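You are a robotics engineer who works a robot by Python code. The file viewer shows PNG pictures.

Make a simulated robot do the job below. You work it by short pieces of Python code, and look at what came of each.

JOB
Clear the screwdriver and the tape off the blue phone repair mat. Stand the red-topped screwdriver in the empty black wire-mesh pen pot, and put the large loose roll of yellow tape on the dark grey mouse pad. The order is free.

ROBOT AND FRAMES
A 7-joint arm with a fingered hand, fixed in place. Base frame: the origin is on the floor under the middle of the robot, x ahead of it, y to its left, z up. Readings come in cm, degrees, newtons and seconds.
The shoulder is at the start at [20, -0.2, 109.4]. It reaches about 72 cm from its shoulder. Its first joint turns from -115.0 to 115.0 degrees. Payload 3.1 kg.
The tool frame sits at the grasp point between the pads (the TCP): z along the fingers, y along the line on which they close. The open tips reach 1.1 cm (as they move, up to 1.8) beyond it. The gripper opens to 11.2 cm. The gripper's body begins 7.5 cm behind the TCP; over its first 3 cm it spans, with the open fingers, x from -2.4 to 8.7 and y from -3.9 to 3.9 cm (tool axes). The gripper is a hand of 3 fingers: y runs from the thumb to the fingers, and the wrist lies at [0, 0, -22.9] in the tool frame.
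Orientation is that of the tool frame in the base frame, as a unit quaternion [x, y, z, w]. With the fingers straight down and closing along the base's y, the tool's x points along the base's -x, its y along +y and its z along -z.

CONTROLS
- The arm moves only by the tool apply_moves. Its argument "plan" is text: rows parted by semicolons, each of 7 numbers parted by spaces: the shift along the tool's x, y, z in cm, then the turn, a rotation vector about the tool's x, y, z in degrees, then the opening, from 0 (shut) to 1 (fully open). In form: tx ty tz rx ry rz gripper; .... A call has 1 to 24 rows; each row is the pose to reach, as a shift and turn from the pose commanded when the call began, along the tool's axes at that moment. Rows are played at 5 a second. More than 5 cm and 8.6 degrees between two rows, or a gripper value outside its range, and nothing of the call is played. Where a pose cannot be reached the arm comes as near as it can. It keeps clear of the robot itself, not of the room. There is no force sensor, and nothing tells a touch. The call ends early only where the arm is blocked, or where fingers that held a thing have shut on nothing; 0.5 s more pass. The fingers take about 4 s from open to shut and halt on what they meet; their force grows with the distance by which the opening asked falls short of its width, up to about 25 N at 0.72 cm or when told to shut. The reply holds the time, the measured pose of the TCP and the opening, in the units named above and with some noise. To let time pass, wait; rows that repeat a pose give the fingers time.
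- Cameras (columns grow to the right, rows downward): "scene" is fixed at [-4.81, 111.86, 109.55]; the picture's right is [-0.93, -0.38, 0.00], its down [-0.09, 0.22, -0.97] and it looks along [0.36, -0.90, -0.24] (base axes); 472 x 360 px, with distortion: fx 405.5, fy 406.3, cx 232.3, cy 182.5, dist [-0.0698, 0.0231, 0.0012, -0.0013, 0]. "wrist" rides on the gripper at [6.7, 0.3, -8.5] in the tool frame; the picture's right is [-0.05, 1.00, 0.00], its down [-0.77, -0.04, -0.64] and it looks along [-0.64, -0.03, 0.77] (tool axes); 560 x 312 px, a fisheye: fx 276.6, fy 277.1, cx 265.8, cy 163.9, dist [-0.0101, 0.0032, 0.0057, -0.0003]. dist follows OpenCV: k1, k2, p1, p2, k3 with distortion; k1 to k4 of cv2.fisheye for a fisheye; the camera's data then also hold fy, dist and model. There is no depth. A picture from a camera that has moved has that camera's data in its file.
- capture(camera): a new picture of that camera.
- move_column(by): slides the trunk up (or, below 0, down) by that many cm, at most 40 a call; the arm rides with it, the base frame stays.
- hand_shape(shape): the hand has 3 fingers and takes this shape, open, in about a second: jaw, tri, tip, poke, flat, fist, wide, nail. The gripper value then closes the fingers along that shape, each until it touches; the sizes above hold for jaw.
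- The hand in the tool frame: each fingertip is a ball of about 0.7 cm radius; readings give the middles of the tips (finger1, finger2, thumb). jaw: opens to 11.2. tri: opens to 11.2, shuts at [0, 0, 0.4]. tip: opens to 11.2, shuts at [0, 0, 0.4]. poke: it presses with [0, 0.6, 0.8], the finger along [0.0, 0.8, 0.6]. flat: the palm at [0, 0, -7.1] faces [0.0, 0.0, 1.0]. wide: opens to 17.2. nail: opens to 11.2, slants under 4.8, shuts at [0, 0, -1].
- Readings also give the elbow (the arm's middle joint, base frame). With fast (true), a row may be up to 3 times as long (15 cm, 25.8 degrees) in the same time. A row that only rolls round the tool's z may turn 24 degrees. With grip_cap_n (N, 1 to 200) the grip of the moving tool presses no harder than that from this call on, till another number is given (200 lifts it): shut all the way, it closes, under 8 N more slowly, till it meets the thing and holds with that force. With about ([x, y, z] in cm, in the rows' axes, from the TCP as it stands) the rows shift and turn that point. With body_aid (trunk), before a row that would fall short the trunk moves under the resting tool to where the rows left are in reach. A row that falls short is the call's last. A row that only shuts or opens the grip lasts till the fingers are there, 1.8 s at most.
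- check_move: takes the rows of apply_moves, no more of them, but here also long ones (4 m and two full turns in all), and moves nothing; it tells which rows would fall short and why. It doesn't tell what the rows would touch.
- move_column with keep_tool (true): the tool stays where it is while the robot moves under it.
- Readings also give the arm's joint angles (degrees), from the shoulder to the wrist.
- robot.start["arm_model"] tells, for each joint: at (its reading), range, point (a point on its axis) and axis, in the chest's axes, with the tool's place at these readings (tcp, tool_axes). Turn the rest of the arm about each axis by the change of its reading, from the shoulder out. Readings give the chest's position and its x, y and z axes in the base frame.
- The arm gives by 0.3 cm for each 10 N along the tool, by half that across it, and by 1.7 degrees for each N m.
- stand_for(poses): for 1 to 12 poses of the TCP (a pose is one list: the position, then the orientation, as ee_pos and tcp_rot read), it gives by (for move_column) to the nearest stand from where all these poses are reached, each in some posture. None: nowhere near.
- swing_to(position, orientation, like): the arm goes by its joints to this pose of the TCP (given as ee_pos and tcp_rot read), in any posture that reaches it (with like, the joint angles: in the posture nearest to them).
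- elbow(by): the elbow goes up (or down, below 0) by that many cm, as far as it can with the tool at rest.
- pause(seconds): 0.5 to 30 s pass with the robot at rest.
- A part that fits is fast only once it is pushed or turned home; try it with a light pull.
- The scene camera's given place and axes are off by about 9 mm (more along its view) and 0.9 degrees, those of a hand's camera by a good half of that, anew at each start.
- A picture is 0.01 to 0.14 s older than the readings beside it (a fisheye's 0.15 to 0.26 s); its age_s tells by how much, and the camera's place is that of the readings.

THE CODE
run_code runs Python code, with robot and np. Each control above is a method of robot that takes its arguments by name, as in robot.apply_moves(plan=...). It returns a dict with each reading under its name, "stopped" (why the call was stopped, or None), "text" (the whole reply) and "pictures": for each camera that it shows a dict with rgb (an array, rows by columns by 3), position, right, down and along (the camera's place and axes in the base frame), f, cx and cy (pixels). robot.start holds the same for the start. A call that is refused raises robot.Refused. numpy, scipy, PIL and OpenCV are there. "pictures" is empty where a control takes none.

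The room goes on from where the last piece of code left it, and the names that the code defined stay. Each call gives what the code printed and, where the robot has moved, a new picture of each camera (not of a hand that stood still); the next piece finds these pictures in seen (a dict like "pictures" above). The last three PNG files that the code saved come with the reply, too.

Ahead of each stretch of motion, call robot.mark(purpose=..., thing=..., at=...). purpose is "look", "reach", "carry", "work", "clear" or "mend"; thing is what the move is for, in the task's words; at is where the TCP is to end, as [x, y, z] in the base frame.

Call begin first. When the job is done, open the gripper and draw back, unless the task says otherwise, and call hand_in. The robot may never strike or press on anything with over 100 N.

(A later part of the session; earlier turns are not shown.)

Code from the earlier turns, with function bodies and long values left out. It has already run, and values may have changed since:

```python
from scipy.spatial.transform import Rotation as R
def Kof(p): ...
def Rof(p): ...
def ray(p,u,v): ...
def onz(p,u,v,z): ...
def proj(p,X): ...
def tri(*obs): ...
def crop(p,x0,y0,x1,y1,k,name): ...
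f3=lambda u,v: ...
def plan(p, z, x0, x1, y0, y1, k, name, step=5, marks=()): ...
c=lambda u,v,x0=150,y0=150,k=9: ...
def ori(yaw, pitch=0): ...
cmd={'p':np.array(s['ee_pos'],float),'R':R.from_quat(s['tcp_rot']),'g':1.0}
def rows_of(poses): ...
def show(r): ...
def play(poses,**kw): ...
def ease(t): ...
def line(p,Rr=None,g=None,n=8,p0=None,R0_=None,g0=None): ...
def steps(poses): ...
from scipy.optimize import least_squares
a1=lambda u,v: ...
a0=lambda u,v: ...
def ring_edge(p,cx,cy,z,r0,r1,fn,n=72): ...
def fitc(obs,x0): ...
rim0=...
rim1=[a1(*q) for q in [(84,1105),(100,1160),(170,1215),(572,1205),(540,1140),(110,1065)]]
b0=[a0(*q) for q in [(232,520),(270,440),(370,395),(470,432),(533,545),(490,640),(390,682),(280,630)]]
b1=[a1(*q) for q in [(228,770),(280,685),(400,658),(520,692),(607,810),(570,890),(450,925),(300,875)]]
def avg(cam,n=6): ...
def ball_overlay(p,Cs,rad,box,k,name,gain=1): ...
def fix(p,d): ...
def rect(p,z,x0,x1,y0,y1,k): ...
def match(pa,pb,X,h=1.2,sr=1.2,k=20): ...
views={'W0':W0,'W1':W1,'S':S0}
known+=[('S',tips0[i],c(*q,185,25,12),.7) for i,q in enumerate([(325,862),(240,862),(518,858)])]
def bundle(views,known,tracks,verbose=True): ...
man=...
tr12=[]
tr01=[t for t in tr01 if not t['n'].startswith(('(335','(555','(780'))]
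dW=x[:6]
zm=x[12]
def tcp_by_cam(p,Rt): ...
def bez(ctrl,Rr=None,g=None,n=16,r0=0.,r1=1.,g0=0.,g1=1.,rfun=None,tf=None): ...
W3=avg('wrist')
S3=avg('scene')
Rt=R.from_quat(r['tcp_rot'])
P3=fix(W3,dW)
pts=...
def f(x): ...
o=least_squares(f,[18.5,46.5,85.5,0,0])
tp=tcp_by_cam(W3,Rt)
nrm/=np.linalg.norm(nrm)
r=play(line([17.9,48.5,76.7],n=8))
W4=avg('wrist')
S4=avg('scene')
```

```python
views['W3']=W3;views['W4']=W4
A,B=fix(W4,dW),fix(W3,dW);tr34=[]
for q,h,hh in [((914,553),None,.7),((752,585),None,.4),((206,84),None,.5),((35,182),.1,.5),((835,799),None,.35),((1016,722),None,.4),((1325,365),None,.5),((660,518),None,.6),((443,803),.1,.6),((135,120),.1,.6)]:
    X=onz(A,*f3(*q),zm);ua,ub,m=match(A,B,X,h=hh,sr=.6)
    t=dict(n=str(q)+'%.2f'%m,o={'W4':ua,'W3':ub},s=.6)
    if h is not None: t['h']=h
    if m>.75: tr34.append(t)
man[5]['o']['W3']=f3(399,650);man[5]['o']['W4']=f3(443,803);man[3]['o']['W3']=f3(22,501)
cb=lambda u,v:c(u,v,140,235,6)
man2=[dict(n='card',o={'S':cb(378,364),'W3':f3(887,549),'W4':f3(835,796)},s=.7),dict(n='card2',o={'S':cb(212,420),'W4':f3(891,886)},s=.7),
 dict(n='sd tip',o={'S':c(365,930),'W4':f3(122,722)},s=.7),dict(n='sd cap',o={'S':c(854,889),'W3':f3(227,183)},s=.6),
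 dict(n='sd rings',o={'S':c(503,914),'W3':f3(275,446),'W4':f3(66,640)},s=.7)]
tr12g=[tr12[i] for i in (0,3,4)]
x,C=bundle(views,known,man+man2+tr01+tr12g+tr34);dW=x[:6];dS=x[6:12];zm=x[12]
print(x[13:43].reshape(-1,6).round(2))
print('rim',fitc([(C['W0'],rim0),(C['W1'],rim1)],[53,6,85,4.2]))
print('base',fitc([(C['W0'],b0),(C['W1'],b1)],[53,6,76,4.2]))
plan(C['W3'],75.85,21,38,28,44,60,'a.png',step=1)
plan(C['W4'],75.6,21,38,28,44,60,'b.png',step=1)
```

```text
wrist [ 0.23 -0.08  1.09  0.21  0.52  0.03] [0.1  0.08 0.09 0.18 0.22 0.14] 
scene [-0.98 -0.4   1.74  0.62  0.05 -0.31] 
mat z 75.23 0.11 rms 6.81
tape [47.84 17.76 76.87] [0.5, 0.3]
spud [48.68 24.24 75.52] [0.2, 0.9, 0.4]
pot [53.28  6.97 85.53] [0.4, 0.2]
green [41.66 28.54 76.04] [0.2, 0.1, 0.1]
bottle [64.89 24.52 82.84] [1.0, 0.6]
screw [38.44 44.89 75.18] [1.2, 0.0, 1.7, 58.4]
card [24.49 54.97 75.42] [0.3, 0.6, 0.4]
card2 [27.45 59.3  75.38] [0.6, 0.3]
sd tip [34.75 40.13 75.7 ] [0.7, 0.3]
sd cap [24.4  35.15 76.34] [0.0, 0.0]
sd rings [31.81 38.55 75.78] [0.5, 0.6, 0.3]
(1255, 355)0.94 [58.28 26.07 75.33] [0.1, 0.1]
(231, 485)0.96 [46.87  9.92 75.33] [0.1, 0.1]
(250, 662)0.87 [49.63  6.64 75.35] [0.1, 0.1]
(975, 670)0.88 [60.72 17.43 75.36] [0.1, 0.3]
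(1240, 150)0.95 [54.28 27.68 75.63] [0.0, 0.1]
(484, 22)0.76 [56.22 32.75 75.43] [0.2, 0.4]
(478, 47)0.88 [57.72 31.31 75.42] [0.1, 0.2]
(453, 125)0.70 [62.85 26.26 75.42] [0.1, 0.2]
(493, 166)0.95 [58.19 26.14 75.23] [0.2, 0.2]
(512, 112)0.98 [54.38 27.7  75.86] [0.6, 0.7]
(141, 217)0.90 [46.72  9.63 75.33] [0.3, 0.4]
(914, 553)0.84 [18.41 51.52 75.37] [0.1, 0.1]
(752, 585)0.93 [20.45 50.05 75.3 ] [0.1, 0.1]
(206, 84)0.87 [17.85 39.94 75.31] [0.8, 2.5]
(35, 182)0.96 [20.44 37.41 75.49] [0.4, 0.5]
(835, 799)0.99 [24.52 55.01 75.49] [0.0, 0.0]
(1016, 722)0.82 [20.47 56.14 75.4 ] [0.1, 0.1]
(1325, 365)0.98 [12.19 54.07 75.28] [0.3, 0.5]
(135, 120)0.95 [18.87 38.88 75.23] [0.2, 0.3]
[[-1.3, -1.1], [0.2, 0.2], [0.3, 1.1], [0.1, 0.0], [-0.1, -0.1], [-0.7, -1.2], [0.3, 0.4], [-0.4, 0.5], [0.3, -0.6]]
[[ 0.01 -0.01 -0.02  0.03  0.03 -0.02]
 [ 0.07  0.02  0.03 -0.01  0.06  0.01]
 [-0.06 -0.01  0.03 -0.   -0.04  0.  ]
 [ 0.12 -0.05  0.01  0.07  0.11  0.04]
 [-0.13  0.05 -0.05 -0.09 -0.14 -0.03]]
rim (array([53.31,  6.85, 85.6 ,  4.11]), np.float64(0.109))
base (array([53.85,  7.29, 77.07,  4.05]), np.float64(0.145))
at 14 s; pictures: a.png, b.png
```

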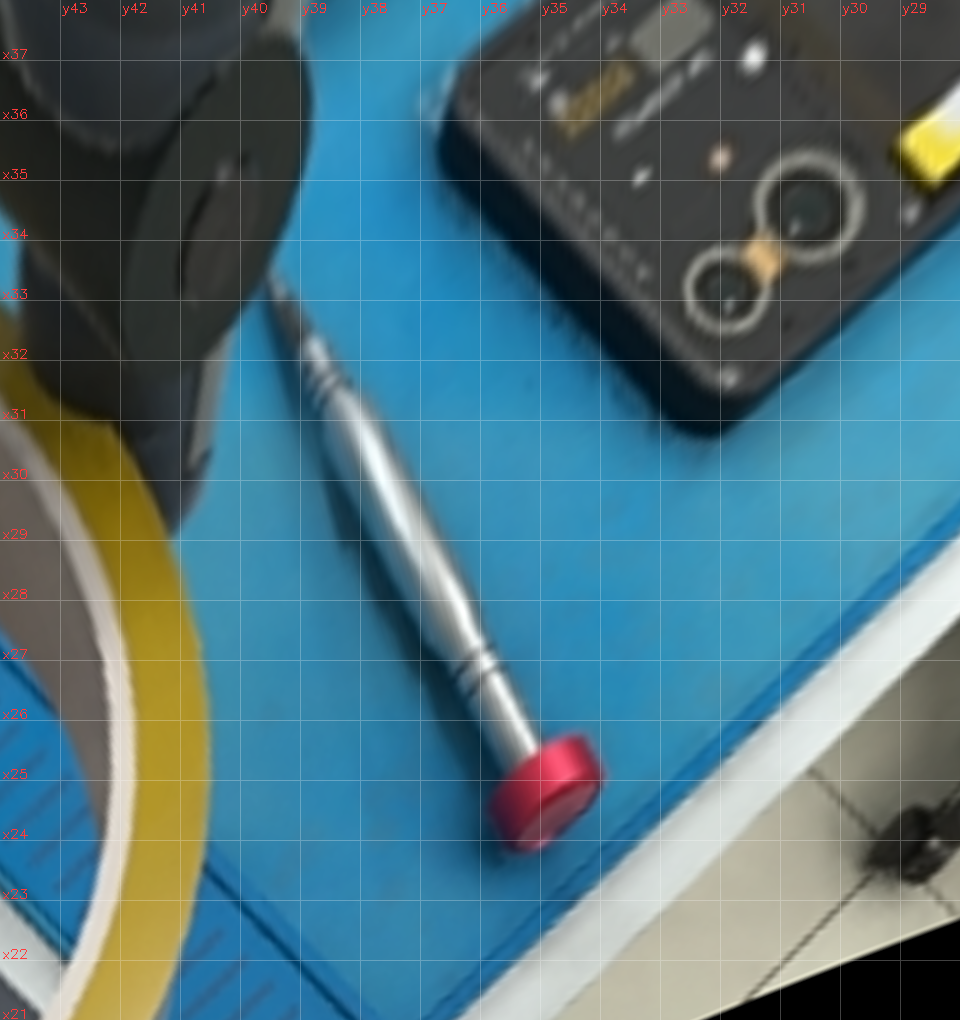

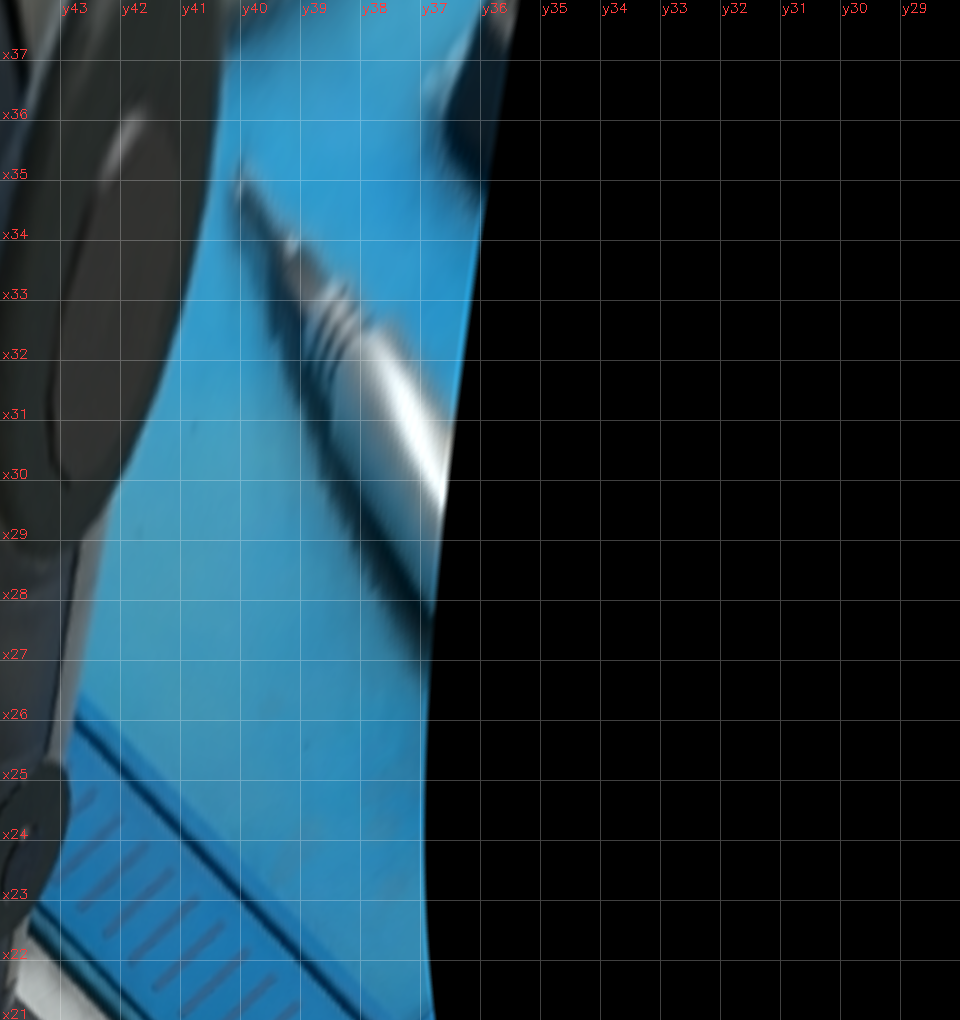

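```python
del man[5]['o']['W4']
robot.mark(purpose='clear',thing='large loose roll of yellow tape',at=[17.9,48.5,80])
r=play([(cmd['p'],cmd['R'],1.0)])
r=robot.hand_shape(shape='nail');show(r)
tipX=np.array([34.75,40.13,75.45]);capX=np.array([24.4,35.15,76.2]);ax=(capX-tipX)/np.linalg.norm(capX-tipX)
G=tipX+9.15*ax;print(G)
p=cmd['p']
ps=bez([p+[0,0,8],[22,42,84],[G[0],G[1],80.5]],ori(25.7),g=.25,n=16,r0=.25,g0=.3)
print(steps(ps));print(np.array([[*q[0],q[2]] for q in ps]).round(2))
print(robot.check_move(plan=rows_of(ps+[([G[0],G[1],75.7],ori(25.7),.25),([G[0],G[1],85],ori(25.7),.25),([53.5,7,98],ori(90,-65),.25),([53.5,4,85.5],ori(90,-65),.25)]))['text'])
robot.mark(purpose='reach',thing='red-topped screwdriver',at=[round(G[0],1),round(G[1],1),75.7])
r=play(ps)
W5=avg('wrist');S5=avg('scene');r5=r
print(tcp_by_cam(W5,R.from_quat(r['tcp_rot'])))
crop(W5,0,0,560,312,3,'a.png');crop(S5,170,170,310,310,8,'b.png')
```

```text
{'stopped': None, 'clock': 15.6, 'ee_pos': [17.95, 48.64, 76.4], 'tcp_rot': [-0.34, 0.94, -0.001, 0.0], 'gripper_width': 11.19, 'fingertips': [[1.03, 6.26, 0.37], [-1.01, 6.39, 0.47], [-0.01, -6.44, 0.35]], 'joint angles': [-47.8, -38.5, 68.0, 80.1, 0.1, 31.7, -43.7], 'elbow': [16.73, 33.26, 116.88], 'chest position': [-0.06, 0.44, 111.25]}
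err [ 0.05  0.14 -0.3 ] [-0.11 -0.04 -0.23]
{'stopped': None, 'clock': 16.5, 'ee_pos': [17.94, 48.64, 76.41], 'tcp_rot': [-0.34, 0.94, -0.001, 0.0], 'gripper_width': 11.19, 'fingertips': [[0.96, 6.3, 0.43], [-1.01, 6.39, 0.47], [-0.01, -6.44, 0.35]], 'joint angles': [-47.8, -38.5, 68.0, 80.1, 0.1, 31.7, -43.7], 'elbow': [16.73, 33.26, 116.88], 'chest position': [-0.06, 0.44, 111.25]}
[26.52231922 36.17117389 76.04620875]
(np.float64(1.81), np.float64(1.54))
[[17.9  48.5  76.92  1.  ]
 [17.92 48.47 77.53  1.  ]
 [17.98 48.37 78.48  1.  ]
 [18.15 48.1  79.68  1.  ]
 [18.53 47.52 80.97  0.99]
 [19.18 46.52 82.08  0.92]
 [20.07 45.18 82.76  0.85]
 [21.07 43.7  82.99  0.79]
 [22.1  42.21 82.89  0.72]
 [23.09 40.8  82.58  0.65]
 [24.01 39.52 82.15  0.58]
 [24.84 38.4  81.68  0.52]
 [25.53 37.47 81.23  0.45]
 [26.06 36.77 80.85  0.38]
 [26.4  36.33 80.59  0.32]
 [26.52 36.17 80.5   0.25]]
every row is in reach
fingertips at the last pose, as now bent (base frame): [[47.1, 3.2, 86.1], [47.1, 4.0, 84.3], [59.8, 3.8, 85.3]]
{'stopped': None, 'clock': 20.3, 'ee_pos': [26.5, 36.26, 80.3], 'tcp_rot': [-0.221, 0.975, 0.001, 0.002], 'gripper_width': 3.18, 'fingertips': [[1.04, 2.21, -1.06], [-0.99, 2.23, -1.04], [0.03, -2.35, -1.09]], 'joint angles': [-28.3, -46.3, 50.1, 112.3, -0.4, 17.3, -40.5], 'elbow': [23.47, 26.26, 124.26], 'chest position': [0.17, 0.32, 111.38]}
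err [-0.02  0.09 -0.2 ] [ 0.16 -0.2  -0.16]
[26.4157794  36.32360868 80.23878479]
at 20 s; pictures: scene, wrist, a.png, b.png
```

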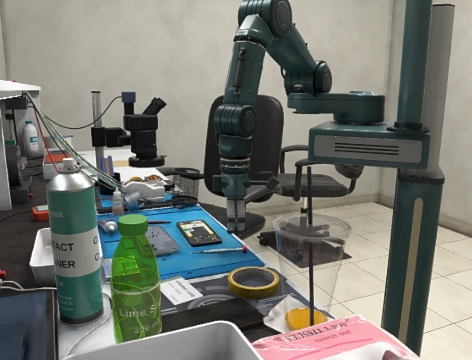

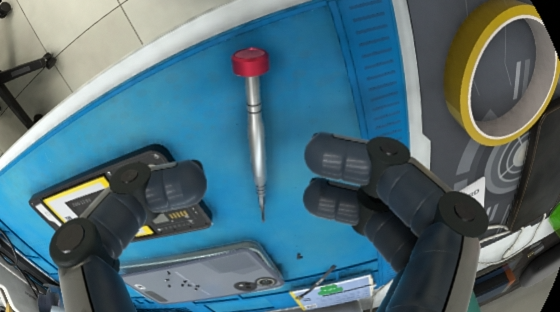

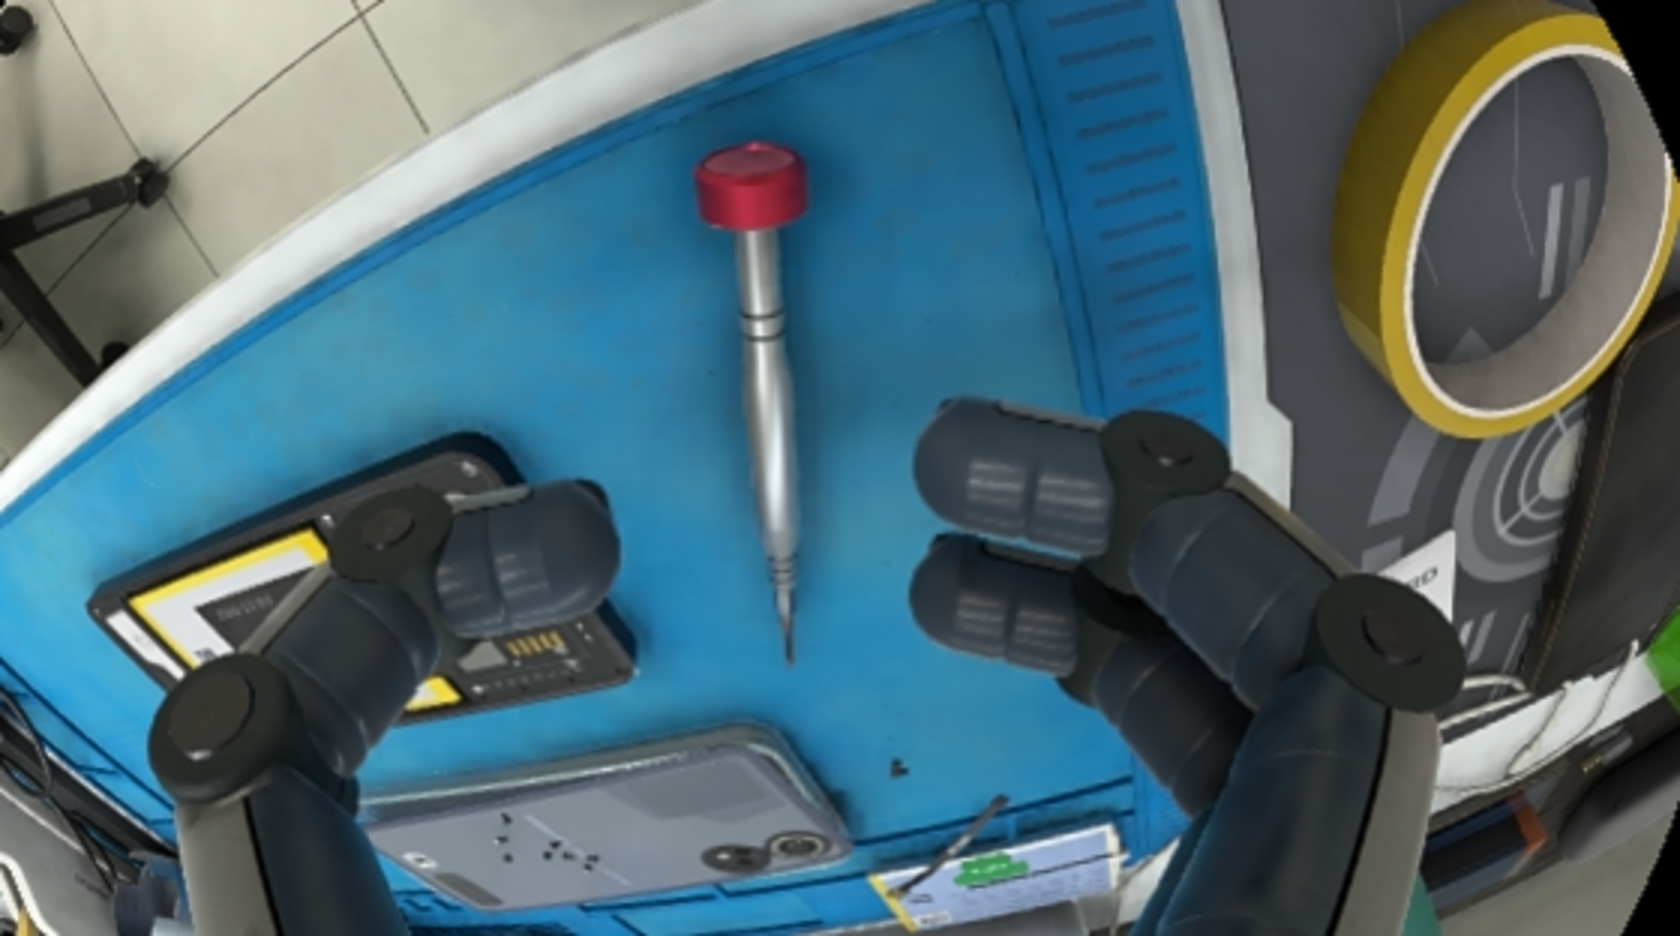

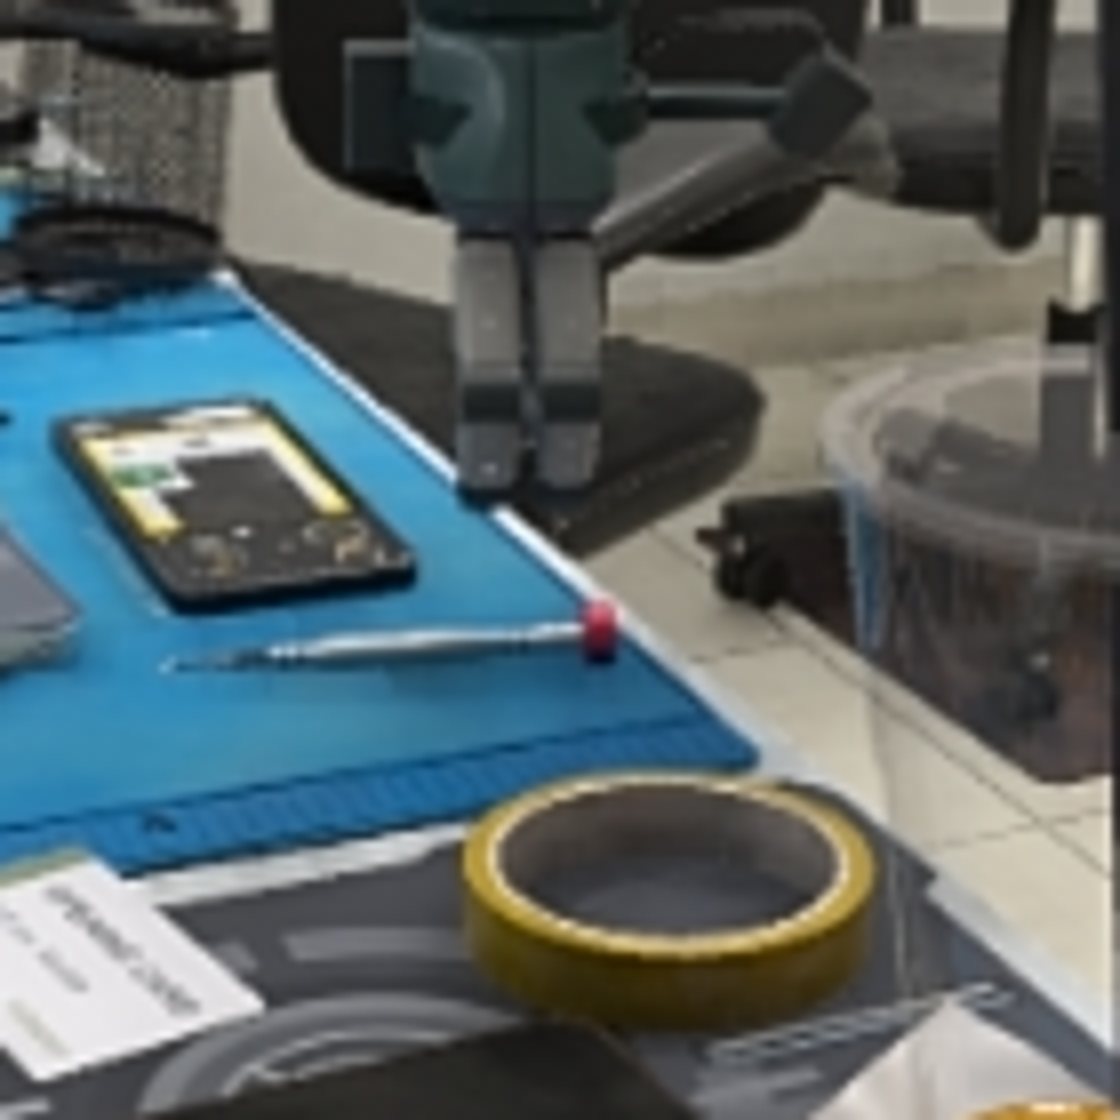

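```python
views['W5']=W5
Rt=R.from_quat(r5['tcp_rot']);tp=tcp_by_cam(W5,Rt);tips5=tp+Rt.apply(r5['fingertips'])
man2[2]['o']['W5']=f3(791,664);man2[3]['o']['W5']=f3(751,187);man2[4]['o']['W5']=f3(784,577);man[5]['o']['W5']=f3(899,768);man2[0]['o']['W5']=f3(1455,529)
man2.append(dict(n='neck rings',o={'W3':f3(241,273),'W5':f3(762,332),'S':c(519,636,170,170,8)},s=.7))
A,B=fix(W5,dW),fix(W3,dW);tr35=[]
for q,h,hh in [((1090,55),.1,.9),((468,468),None,.4),((315,545),None,.5),((990,868),None,1.2)]:
    X=onz(A,*f3(*q),zm+(.6 if h is None else 0));ua,ub,m=match(A,B,X,h=hh,sr=.4)
    t=dict(n=str(q)+'%.2f'%m,o={'W5':ua,'W3':ub},s=.6)
    if h is not None: t['h']=h
    if m>.75: tr35.append(t)
x,C=bundle(views,known,man+man2+tr35+tr01+tr12g+tr34);dW=x[:6];dS=x[6:12];zm=x[12]
print(x[13:49].reshape(-1,6).round(2))
P5=fix(W5,dW)
ball_overlay(P5,tips5,.7,(110,20,420,250),4,'a.png',.6)
plan(P5,75.95,21,38,28,44,60,'b.png',step=1,marks=[G[:2]])
for n,q,z in [('tip',(791,664),75.4),('rings',(784,577),75.6),('neck',(762,332),76.0),('cap',(751,187),76.15),('capL',(696,187),76.15),('capR',(807,187),76.15),('nL',(737,262),76.1),('nR',(781,262),76.1)]:
    X=onz(P5,*f3(*q),z);print(n,X.round(2),Rt.inv().apply(X-tp).round(2))
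```

```text
wrist [ 0.15 -0.03  1.06  0.38  0.73  0.05] [0.09 0.07 0.09 0.17 0.19 0.14] 
scene [-1.05  0.08  1.96  0.87  0.06 -0.18] 
mat z 75.28 0.11 rms 0.59
tape [47.81 17.81 76.93] [0.6, 0.3]
spud [48.64 24.27 75.57] [0.3, 1.0, 0.4]
pot [53.24  7.02 85.6 ] [0.5, 0.2]
green [41.63 28.61 76.04] [0.2, 0.1, 0.1]
bottle [64.81 24.56 82.92] [1.1, 0.7]
screw [38.34 44.88 75.38] [0.2, 0.2, 0.5, 0.5]
card [24.51 55.05 75.32] [0.4, 0.4, 0.5, 0.5]
card2 [27.44 59.39 75.3 ] [0.4, 0.2]
sd tip [34.88 40.12 75.52] [0.4, 0.6, 0.4]
sd cap [24.52 35.07 76.2 ] [0.1, 0.2, 0.1]
sd rings [31.86 38.63 75.77] [0.4, 1.2, 1.0, 2.0]
neck rings [26.73 36.15 76.09] [0.6, 0.5, 1.6]
(468, 468)0.91 [31.51 32.02 76.03] [0.2, 0.3]
(315, 545)0.96 [35.25 28.74 75.93] [0.1, 0.2]
(990, 868)0.89 [42.33 50.67 76.03] [0.0, 0.0]
(1255, 355)0.94 [58.23 26.13 75.39] [0.1, 0.1]
(231, 485)0.96 [46.85  9.98 75.38] [0.1, 0.1]
(250, 662)0.87 [49.61  6.71 75.38] [0.0, 0.0]
(975, 670)0.88 [60.66 17.5  75.42] [0.2, 0.3]
(1240, 150)0.95 [54.23 27.72 75.68] [0.0, 0.1]
(484, 22)0.76 [56.18 32.82 75.49] [0.2, 0.3]
(478, 47)0.88 [57.68 31.38 75.48] [0.1, 0.1]
(453, 125)0.70 [62.79 26.32 75.48] [0.0, 0.1]
(493, 166)0.95 [58.14 26.17 75.3 ] [0.1, 0.1]
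(512, 112)0.98 [54.33 27.72 75.93] [0.6, 0.6]
(141, 217)0.90 [46.69  9.7  75.37] [0.3, 0.4]
(914, 553)0.84 [18.44 51.6  75.28] [0.0, 0.1]
(752, 585)0.93 [20.49 50.11 75.2 ] [0.0, 0.0]
(206, 84)0.87 [17.88 39.93 75.27] [0.8, 2.4]
(35, 182)0.96 [20.48 37.41 75.45] [0.3, 0.5]
(835, 799)0.99 [24.62 55.15 75.34] [0.0, 0.0]
(1016, 722)0.82 [20.51 56.28 75.28] [0.1, 0.1]
(1325, 365)0.98 [12.15 54.16 75.22] [0.2, 0.4]
(135, 120)0.95 [18.89 38.88 75.21] [0.4, 0.5]
[[-1.3, -1.1], [0.2, 0.1], [0.9, 1.0], [0.2, 0.1], [-0.1, 0.0], [-0.6, -1.1], [0.2, 0.2], [-0.5, 0.3], [0.3, -0.7]]
[[-0.    0.01 -0.01 -0.01  0.   -0.01]
 [ 0.08  0.01  0.03  0.    0.06 -0.  ]
 [-0.05 -0.03  0.02  0.01 -0.03 -0.01]
 [ 0.15 -0.04 -0.    0.03  0.09  0.04]
 [-0.1   0.04 -0.02  0.02 -0.05 -0.06]
 [-0.03  0.   -0.02 -0.02 -0.03  0.04]]
tip [34.95 40.18 75.4 ] [-9.34 -0.2   4.88]
rings [32.12 38.82 75.6 ] [-6.2  -0.21  4.67]
neck [26.78 36.2  76.  ] [-0.25 -0.28  4.24]
cap [24.51 35.1  76.15] [ 2.26 -0.29  4.08]
capL [24.81 34.36 76.15] [ 2.31 -1.09  4.08]
capR [24.2  35.85 76.15] [2.22 0.53 4.08]
nL [25.74 35.36 76.1 ] [ 1.04 -0.58  4.13]
nR [25.48 35.98 76.1 ] [1.01 0.09 4.13]
at 20 s; pictures: a.png, b.png
```

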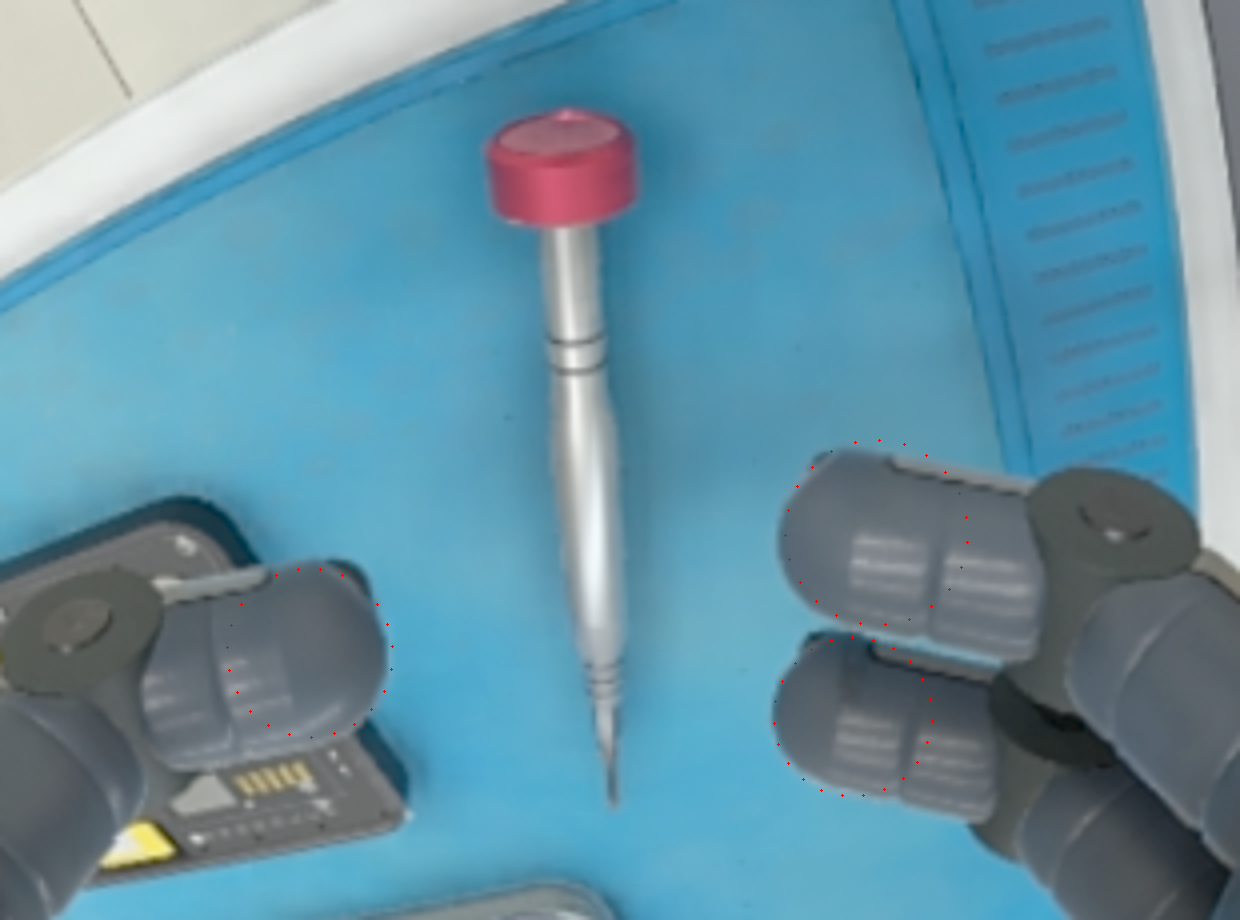

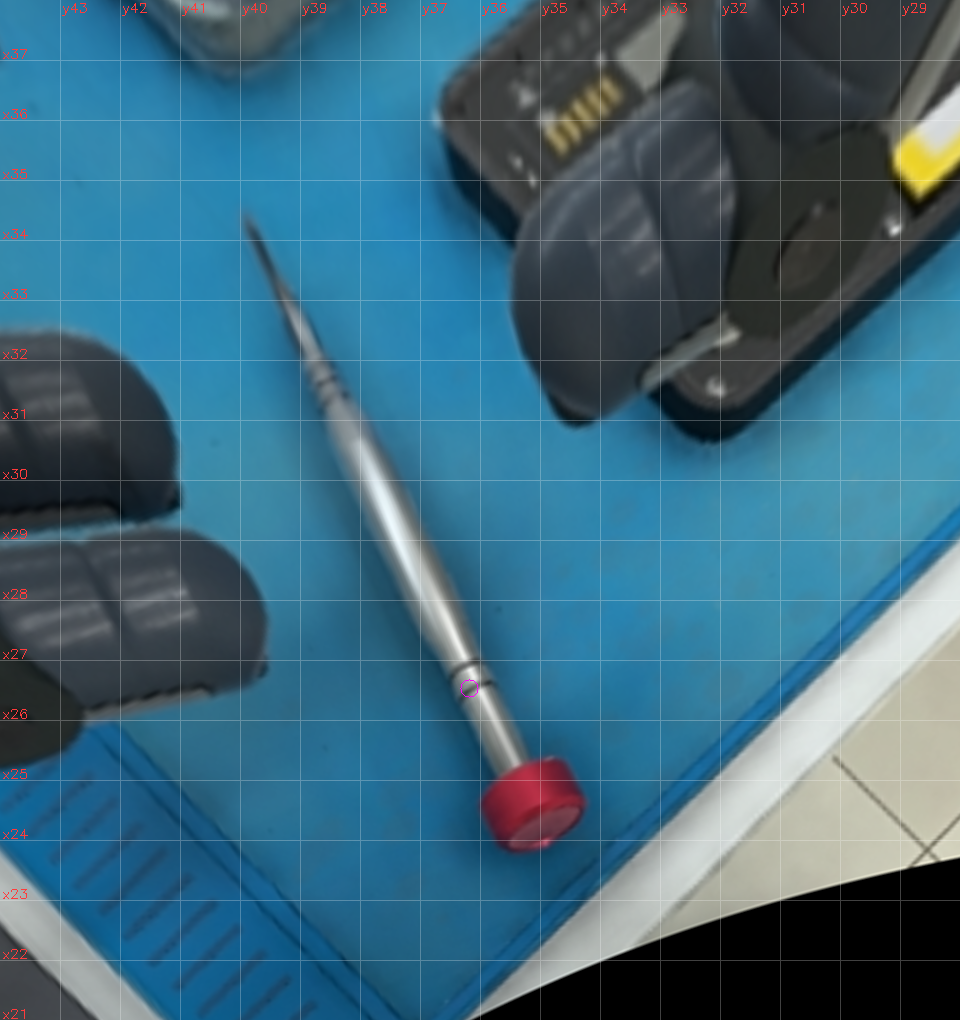

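```python
d=cmd['R'].apply([-.2,-.2,0]);d[2]=-5.3
r=play(line(cmd['p']+d,g=.16,n=7))
W6=avg('wrist');S6=avg('scene');r6=r
Rt=R.from_quat(r['tcp_rot']);tp=tcp_by_cam(W6,Rt);print(tp)
crop(W6,110,20,420,250,4,'a.png');crop(S6,180,200,280,280,10,'b.png')
P6=fix(W6,dW);print((proj(P6,[[34.88,40.12,75.5],[24.52,35.07,76.2],[26.73,36.15,76.09]])-[110,20]+.5)*4)
```

```text
{'stopped': None, 'clock': 22.2, 'ee_pos': [26.85, 36.1, 75.01], 'tcp_rot': [-0.221, 0.975, 0.0, 0.002], 'gripper_width': 1.8, 'fingertips': [[0.98, 1.61, -0.98], [-0.99, 1.43, -1.03], [0.03, -1.54, -1.11]], 'joint angles': [-28.9, -44.7, 61.7, 106.5, -0.4, 11.5, -41.4], 'elbow': [24.5, 28.05, 119.16], 'chest position': [0.17, 0.33, 111.38]}
err [ 0.06  0.02 -0.19] [ 0.05 -0.22 -0.16]
[26.81952785 36.20709298 75.00639903]
[[ 636.07625473 1067.39203861]
 [ 565.57299514  372.43563993]
 [ 591.16647405  638.33850146]]
at 22 s; pictures: scene, wrist, a.png, b.png
```

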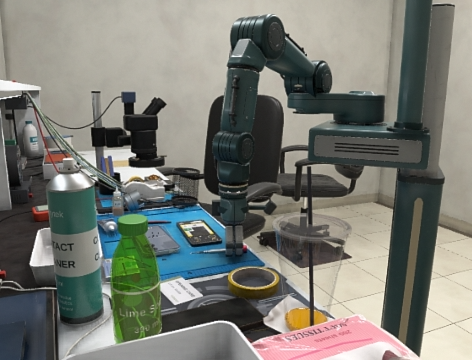

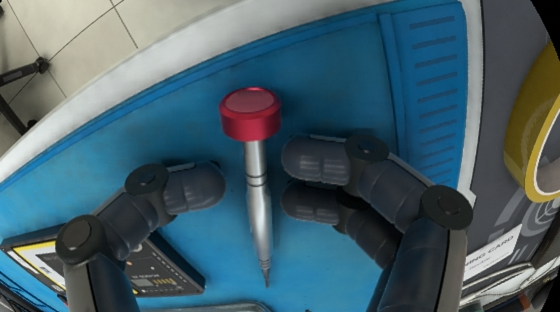

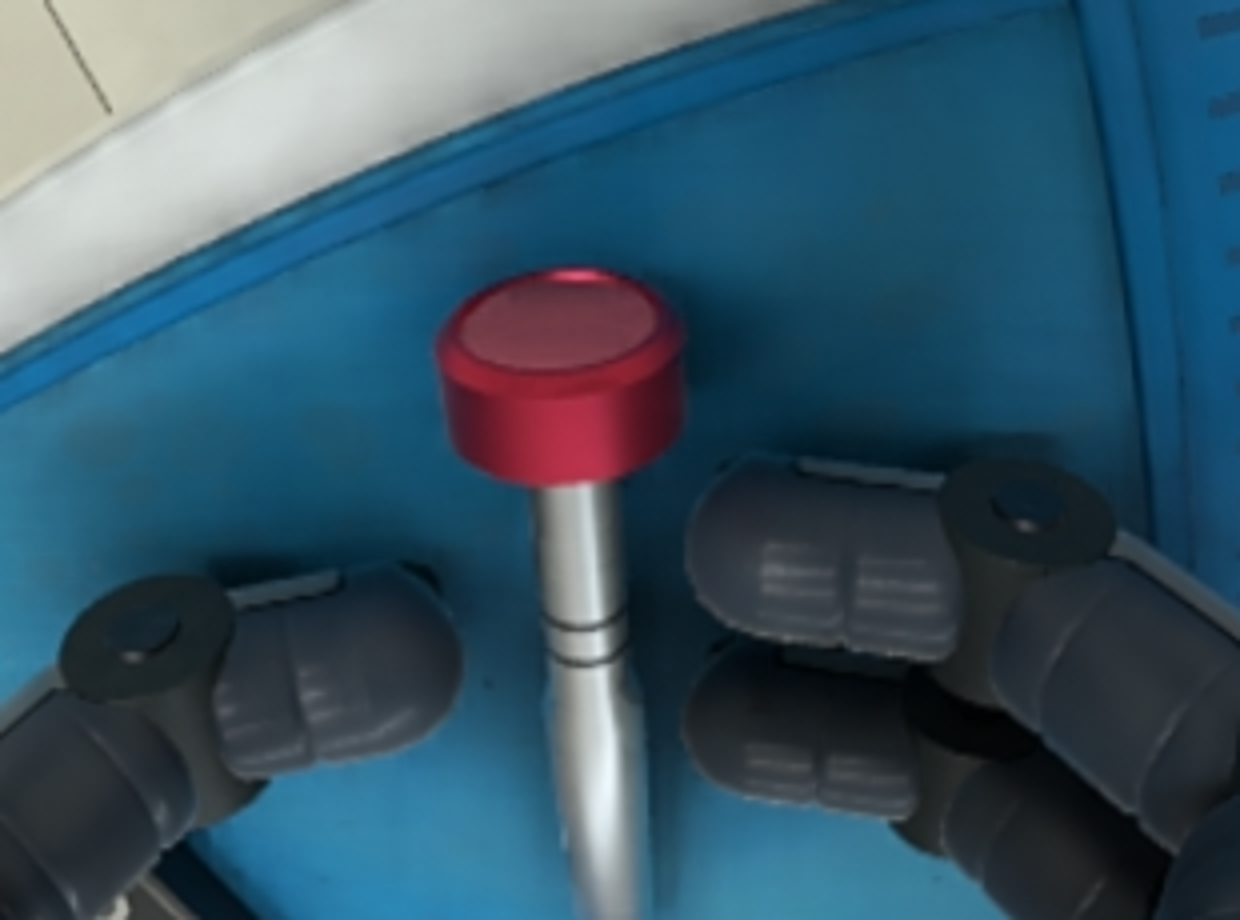

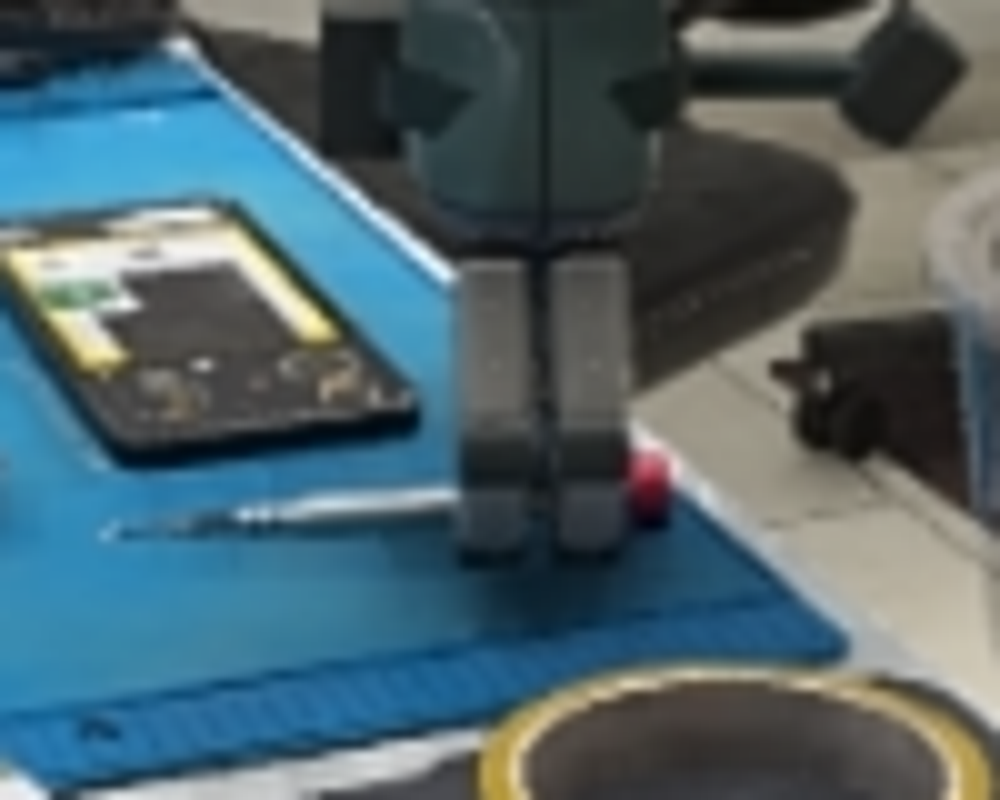

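```python
r=play([(cmd['p'],cmd['R'],0.0)],grip_cap_n=5)
crop(r['pictures']['wrist'],110,20,420,300,3,'a.png') if r['pictures'] else None
if r['gripper_width']>0.3:
    robot.mark(purpose='carry',thing='red-topped screwdriver',at=[53.3,5.5,88])
    r=play([(cmd['p']+[0,0,z],cmd['R'],0.) for z in (.5,1.3,2.1,2.9,3.7)])
W7=avg('wrist');S7=avg('scene');r7=r
crop(W7,110,20,420,312,4,'b.png');crop(S7,180,190,280,270,10,'c.png')
```

```text
{'stopped': None, 'clock': 23.7, 'ee_pos': [26.85, 36.08, 75.0], 'tcp_rot': [-0.221, 0.975, 0.0, 0.002], 'gripper_width': 0.4, 'fingertips': [[0.98, 0.68, -0.93], [-1.05, 0.79, -1.0], [-0.06, -0.98, -1.09]], 'joint angles': [-28.9, -44.8, 61.7, 106.6, -0.4, 11.5, -41.4], 'elbow': [24.5, 28.05, 119.16], 'chest position': [0.17, 0.33, 111.38]}
err [ 0.06  0.   -0.2 ] [ 0.05 -0.22 -0.16]
{'stopped': None, 'clock': 25.4, 'ee_pos': [26.96, 36.05, 78.72], 'tcp_rot': [-0.221, 0.975, 0.0, 0.002], 'gripper_width': 0.35, 'fingertips': [[0.98, 0.68, -0.93], [-1.05, 0.79, -1.0], [-0.06, -0.98, -1.09]], 'joint angles': [-28.2, -45.8, 53.4, 111.0, -0.3, 15.4, -41.2], 'elbow': [24.32, 26.91, 122.81], 'chest position': [0.17, 0.33, 111.38]}
err [ 0.17 -0.03 -0.18] [ 0.05 -0.22 -0.16]
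at 25 s; pictures: scene, wrist, b.png, c.png
```

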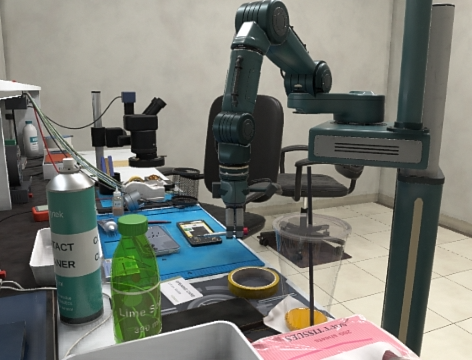

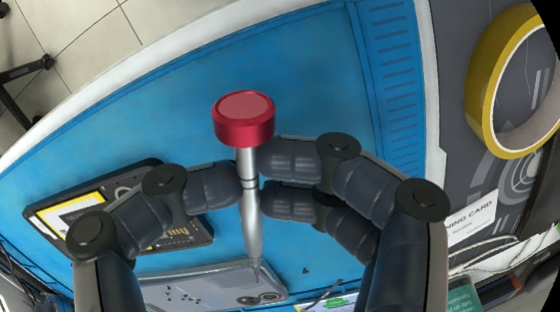

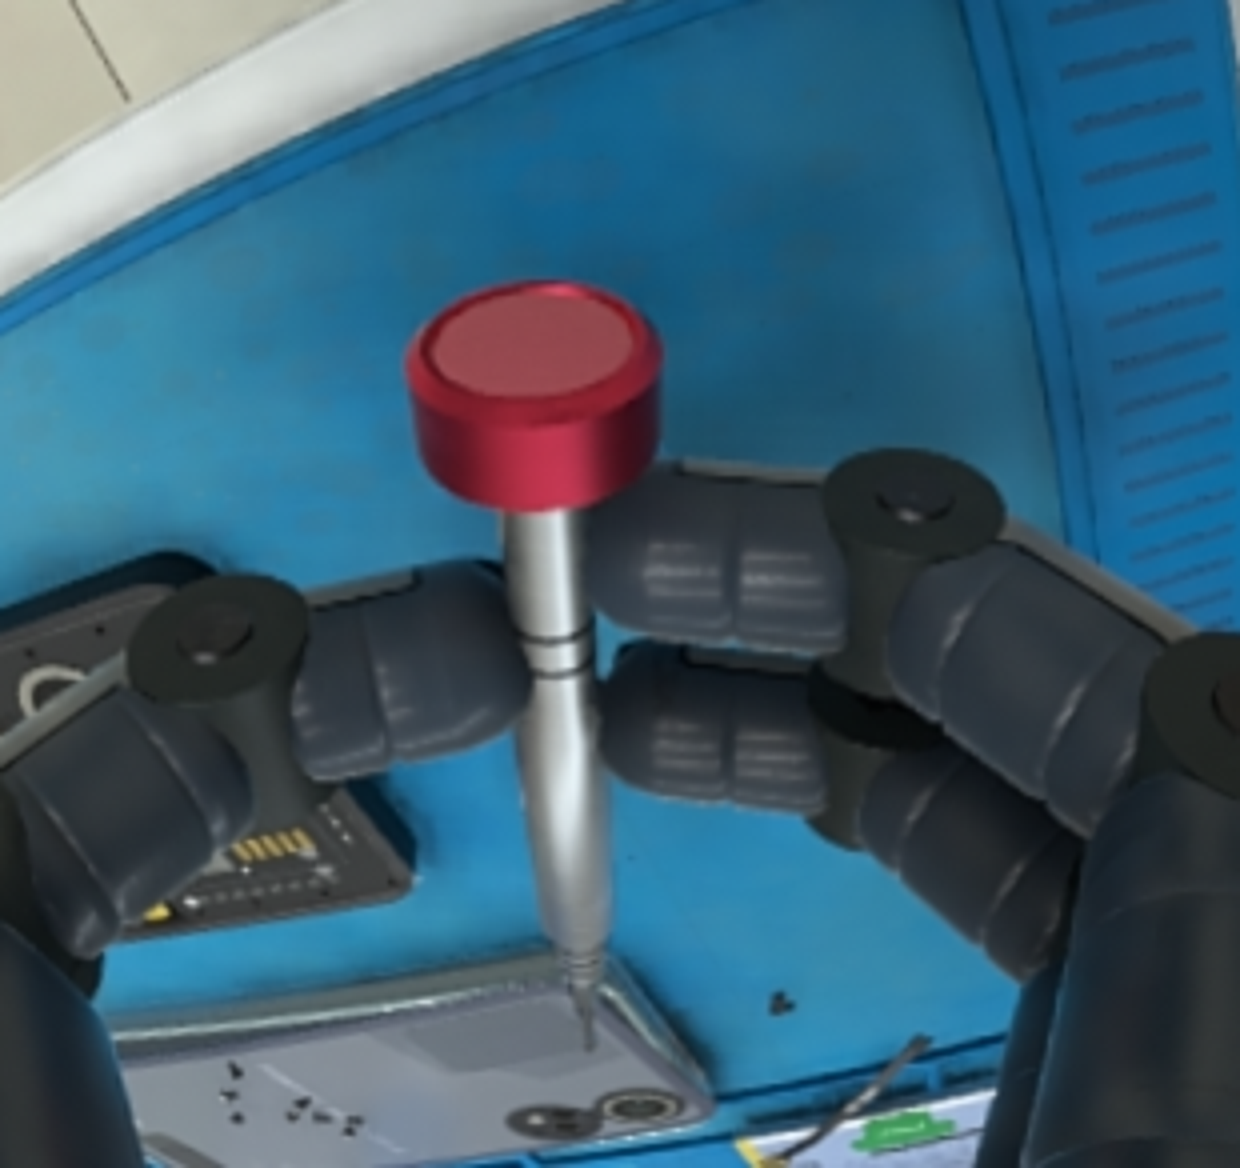

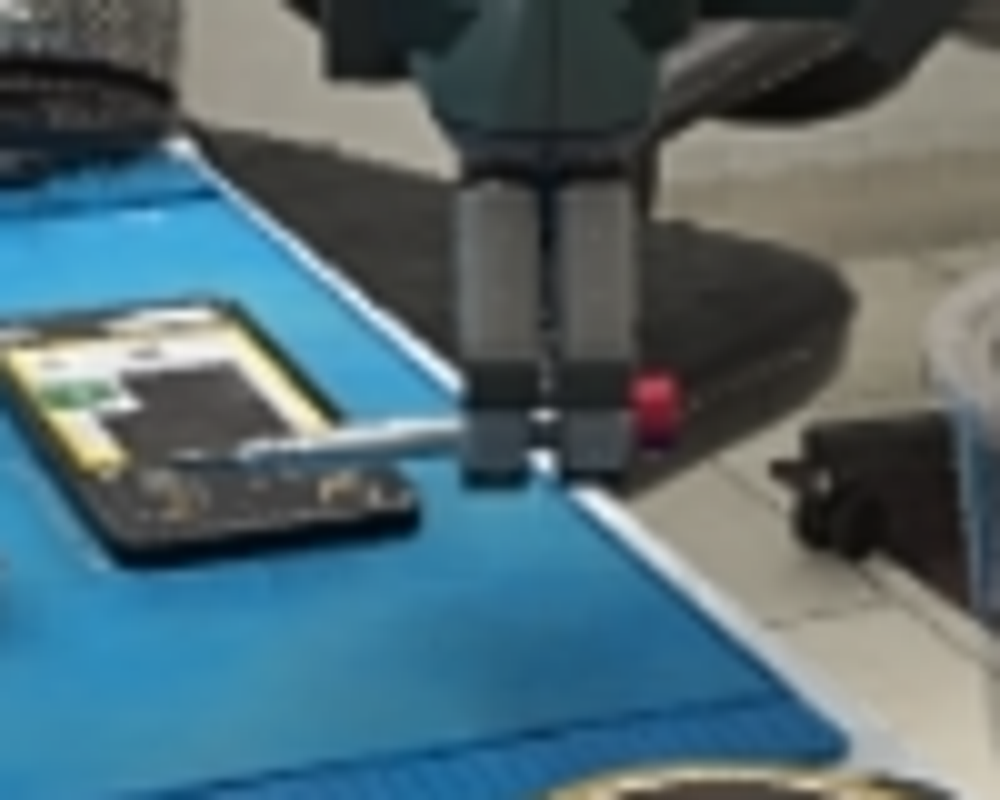

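```python
Rt=R.from_quat(r7['tcp_rot']);tp=tcp_by_cam(W7,Rt);P7=fix(W7,dW)
bb=lambda u,v:c(u,v,110,20,4)
o,d1=ray(P7,*bb(408,398));_,d2=ray(P7,*bb(663,385));dc=(d1+d2)/np.linalg.norm(d1+d2)
capW=o+dc*.81/np.sin(np.arccos(d1@d2)/2)
def tip_from(P,uv,X,L):
    o,d=ray(P,*uv);b=d@(X-o);return o+d*(b+np.sqrt(b*b-((X-o)@(X-o)-L*L)))
tipW=tip_from(P7,bb(589,1051),capW,11.55)
capT=Rt.inv().apply(capW-tp);tipT=Rt.inv().apply(tipW-tp);print(capT,tipT)
Rp=ori(88,-71)
above=np.array([53.6,7.0,88.0])-Rp.apply(tipT);print(above,np.degrees(np.arccos(Rp.apply(capT-tipT)[2]/11.55)))
p=cmd['p']
ps=bez([p+[1,-1,12],above+[-10,12,3],above],Rp,n=24,r0=.1,r1=.95)
print(steps(ps));print(np.array([[*q[0],*(q[0]+q[1].apply(tipT))] for q in ps]).round(1))
ck=robot.check_move(plan=rows_of(ps))['text'];print(ck)
ck2=robot.check_move(plan=rows_of(ps[3::4]+[(above-[0,0,9],Rp,0)]))['text'];print(ck2)
if 'every row is in reach' in ck and 'every row is in reach' in ck2:
    robot.mark(purpose='carry',thing='red-topped screwdriver',at=(above-[0,0,8.8]).round(1).tolist())
    r=play(ps)
    W8=avg('wrist');S8=avg('scene');r8=r
    crop(W8,110,20,420,312,4,'a.png');crop(S8,120,90,240,220,9,'b.png')
```

```text
[ 2.58213575 -0.2172715  -1.50062038] [-8.89134648 -0.6211532  -0.23626871]
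[52.87040382  3.9054417  96.33001169] 12.865927250801528
(np.float64(3.03), np.float64(5.84))
[[26.8 36.1 79.1 35.1 39.4 79.4]
 [26.9 36.  79.8 35.2 39.3 80.1]
 [27.1 35.7 80.9 35.3 39.1 81. ]
 [27.5 35.3 82.3 35.6 38.9 82.2]
 [28.1 34.6 83.9 36.1 38.4 83.4]
 [28.9 33.5 85.6 36.7 37.7 84.6]
 [30.  32.2 87.3 37.6 36.6 85.8]
 [31.3 30.6 88.9 38.6 35.3 86.9]
 [32.7 28.8 90.4 39.7 33.7 87.8]
 [34.3 26.8 91.7 40.9 31.9 88.6]
 [36.  24.7 93.  42.1 29.9 89.2]
 [37.8 22.5 94.  43.4 27.8 89.6]
 [39.6 20.2 94.9 44.7 25.5 89.9]
 [41.4 17.9 95.6 45.9 23.2 90. ]
 [43.2 15.7 96.2 47.1 20.8 90.1]
 [44.9 13.6 96.6 48.3 18.5 90. ]
 [46.6 11.6 96.8 49.4 16.2 89.8]
 [48.1  9.7 96.9 50.4 14.1 89.5]
 [49.4  8.1 96.9 51.3 12.1 89.2]
 [50.6  6.6 96.8 52.1 10.4 88.9]
 [51.6  5.5 96.7 52.7  9.  88.5]
 [52.3  4.6 96.5 53.2  7.9 88.2]
 [52.7  4.1 96.4 53.4  7.2 88. ]
 [52.9  3.9 96.3 53.6  7.  88. ]]
every row is in reach
fingertips at the last pose, as now bent (base frame): [[52.1, 4.6, 97.5], [52.0, 5.2, 95.6], [53.8, 4.9, 96.6]]
every row is in reach
fingertips at the last pose, as now bent (base frame): [[52.1, 4.6, 88.5], [52.0, 5.2, 86.6], [53.8, 4.9, 87.6]]
{'stopped': None, 'clock': 30.6, 'ee_pos': [52.83, 3.97, 96.07], 'tcp_rot': [-0.565, 0.586, -0.405, -0.417], 'gripper_width': 0.3, 'fingertips': [[0.98, 0.68, -0.93], [-1.04, 0.76, -1.0], [-0.06, -0.98, -1.09]], 'joint angles': [-13.9, -19.0, 64.5, 73.7, -51.3, 96.7, -123.1], 'elbow': [38.44, 15.68, 118.53], 'chest position': [0.25, 0.23, 111.3]}
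err [-0.04  0.06 -0.26] [-0.07 -0.2   0.05]
at 31 s; pictures: scene, wrist, a.png, b.png
```

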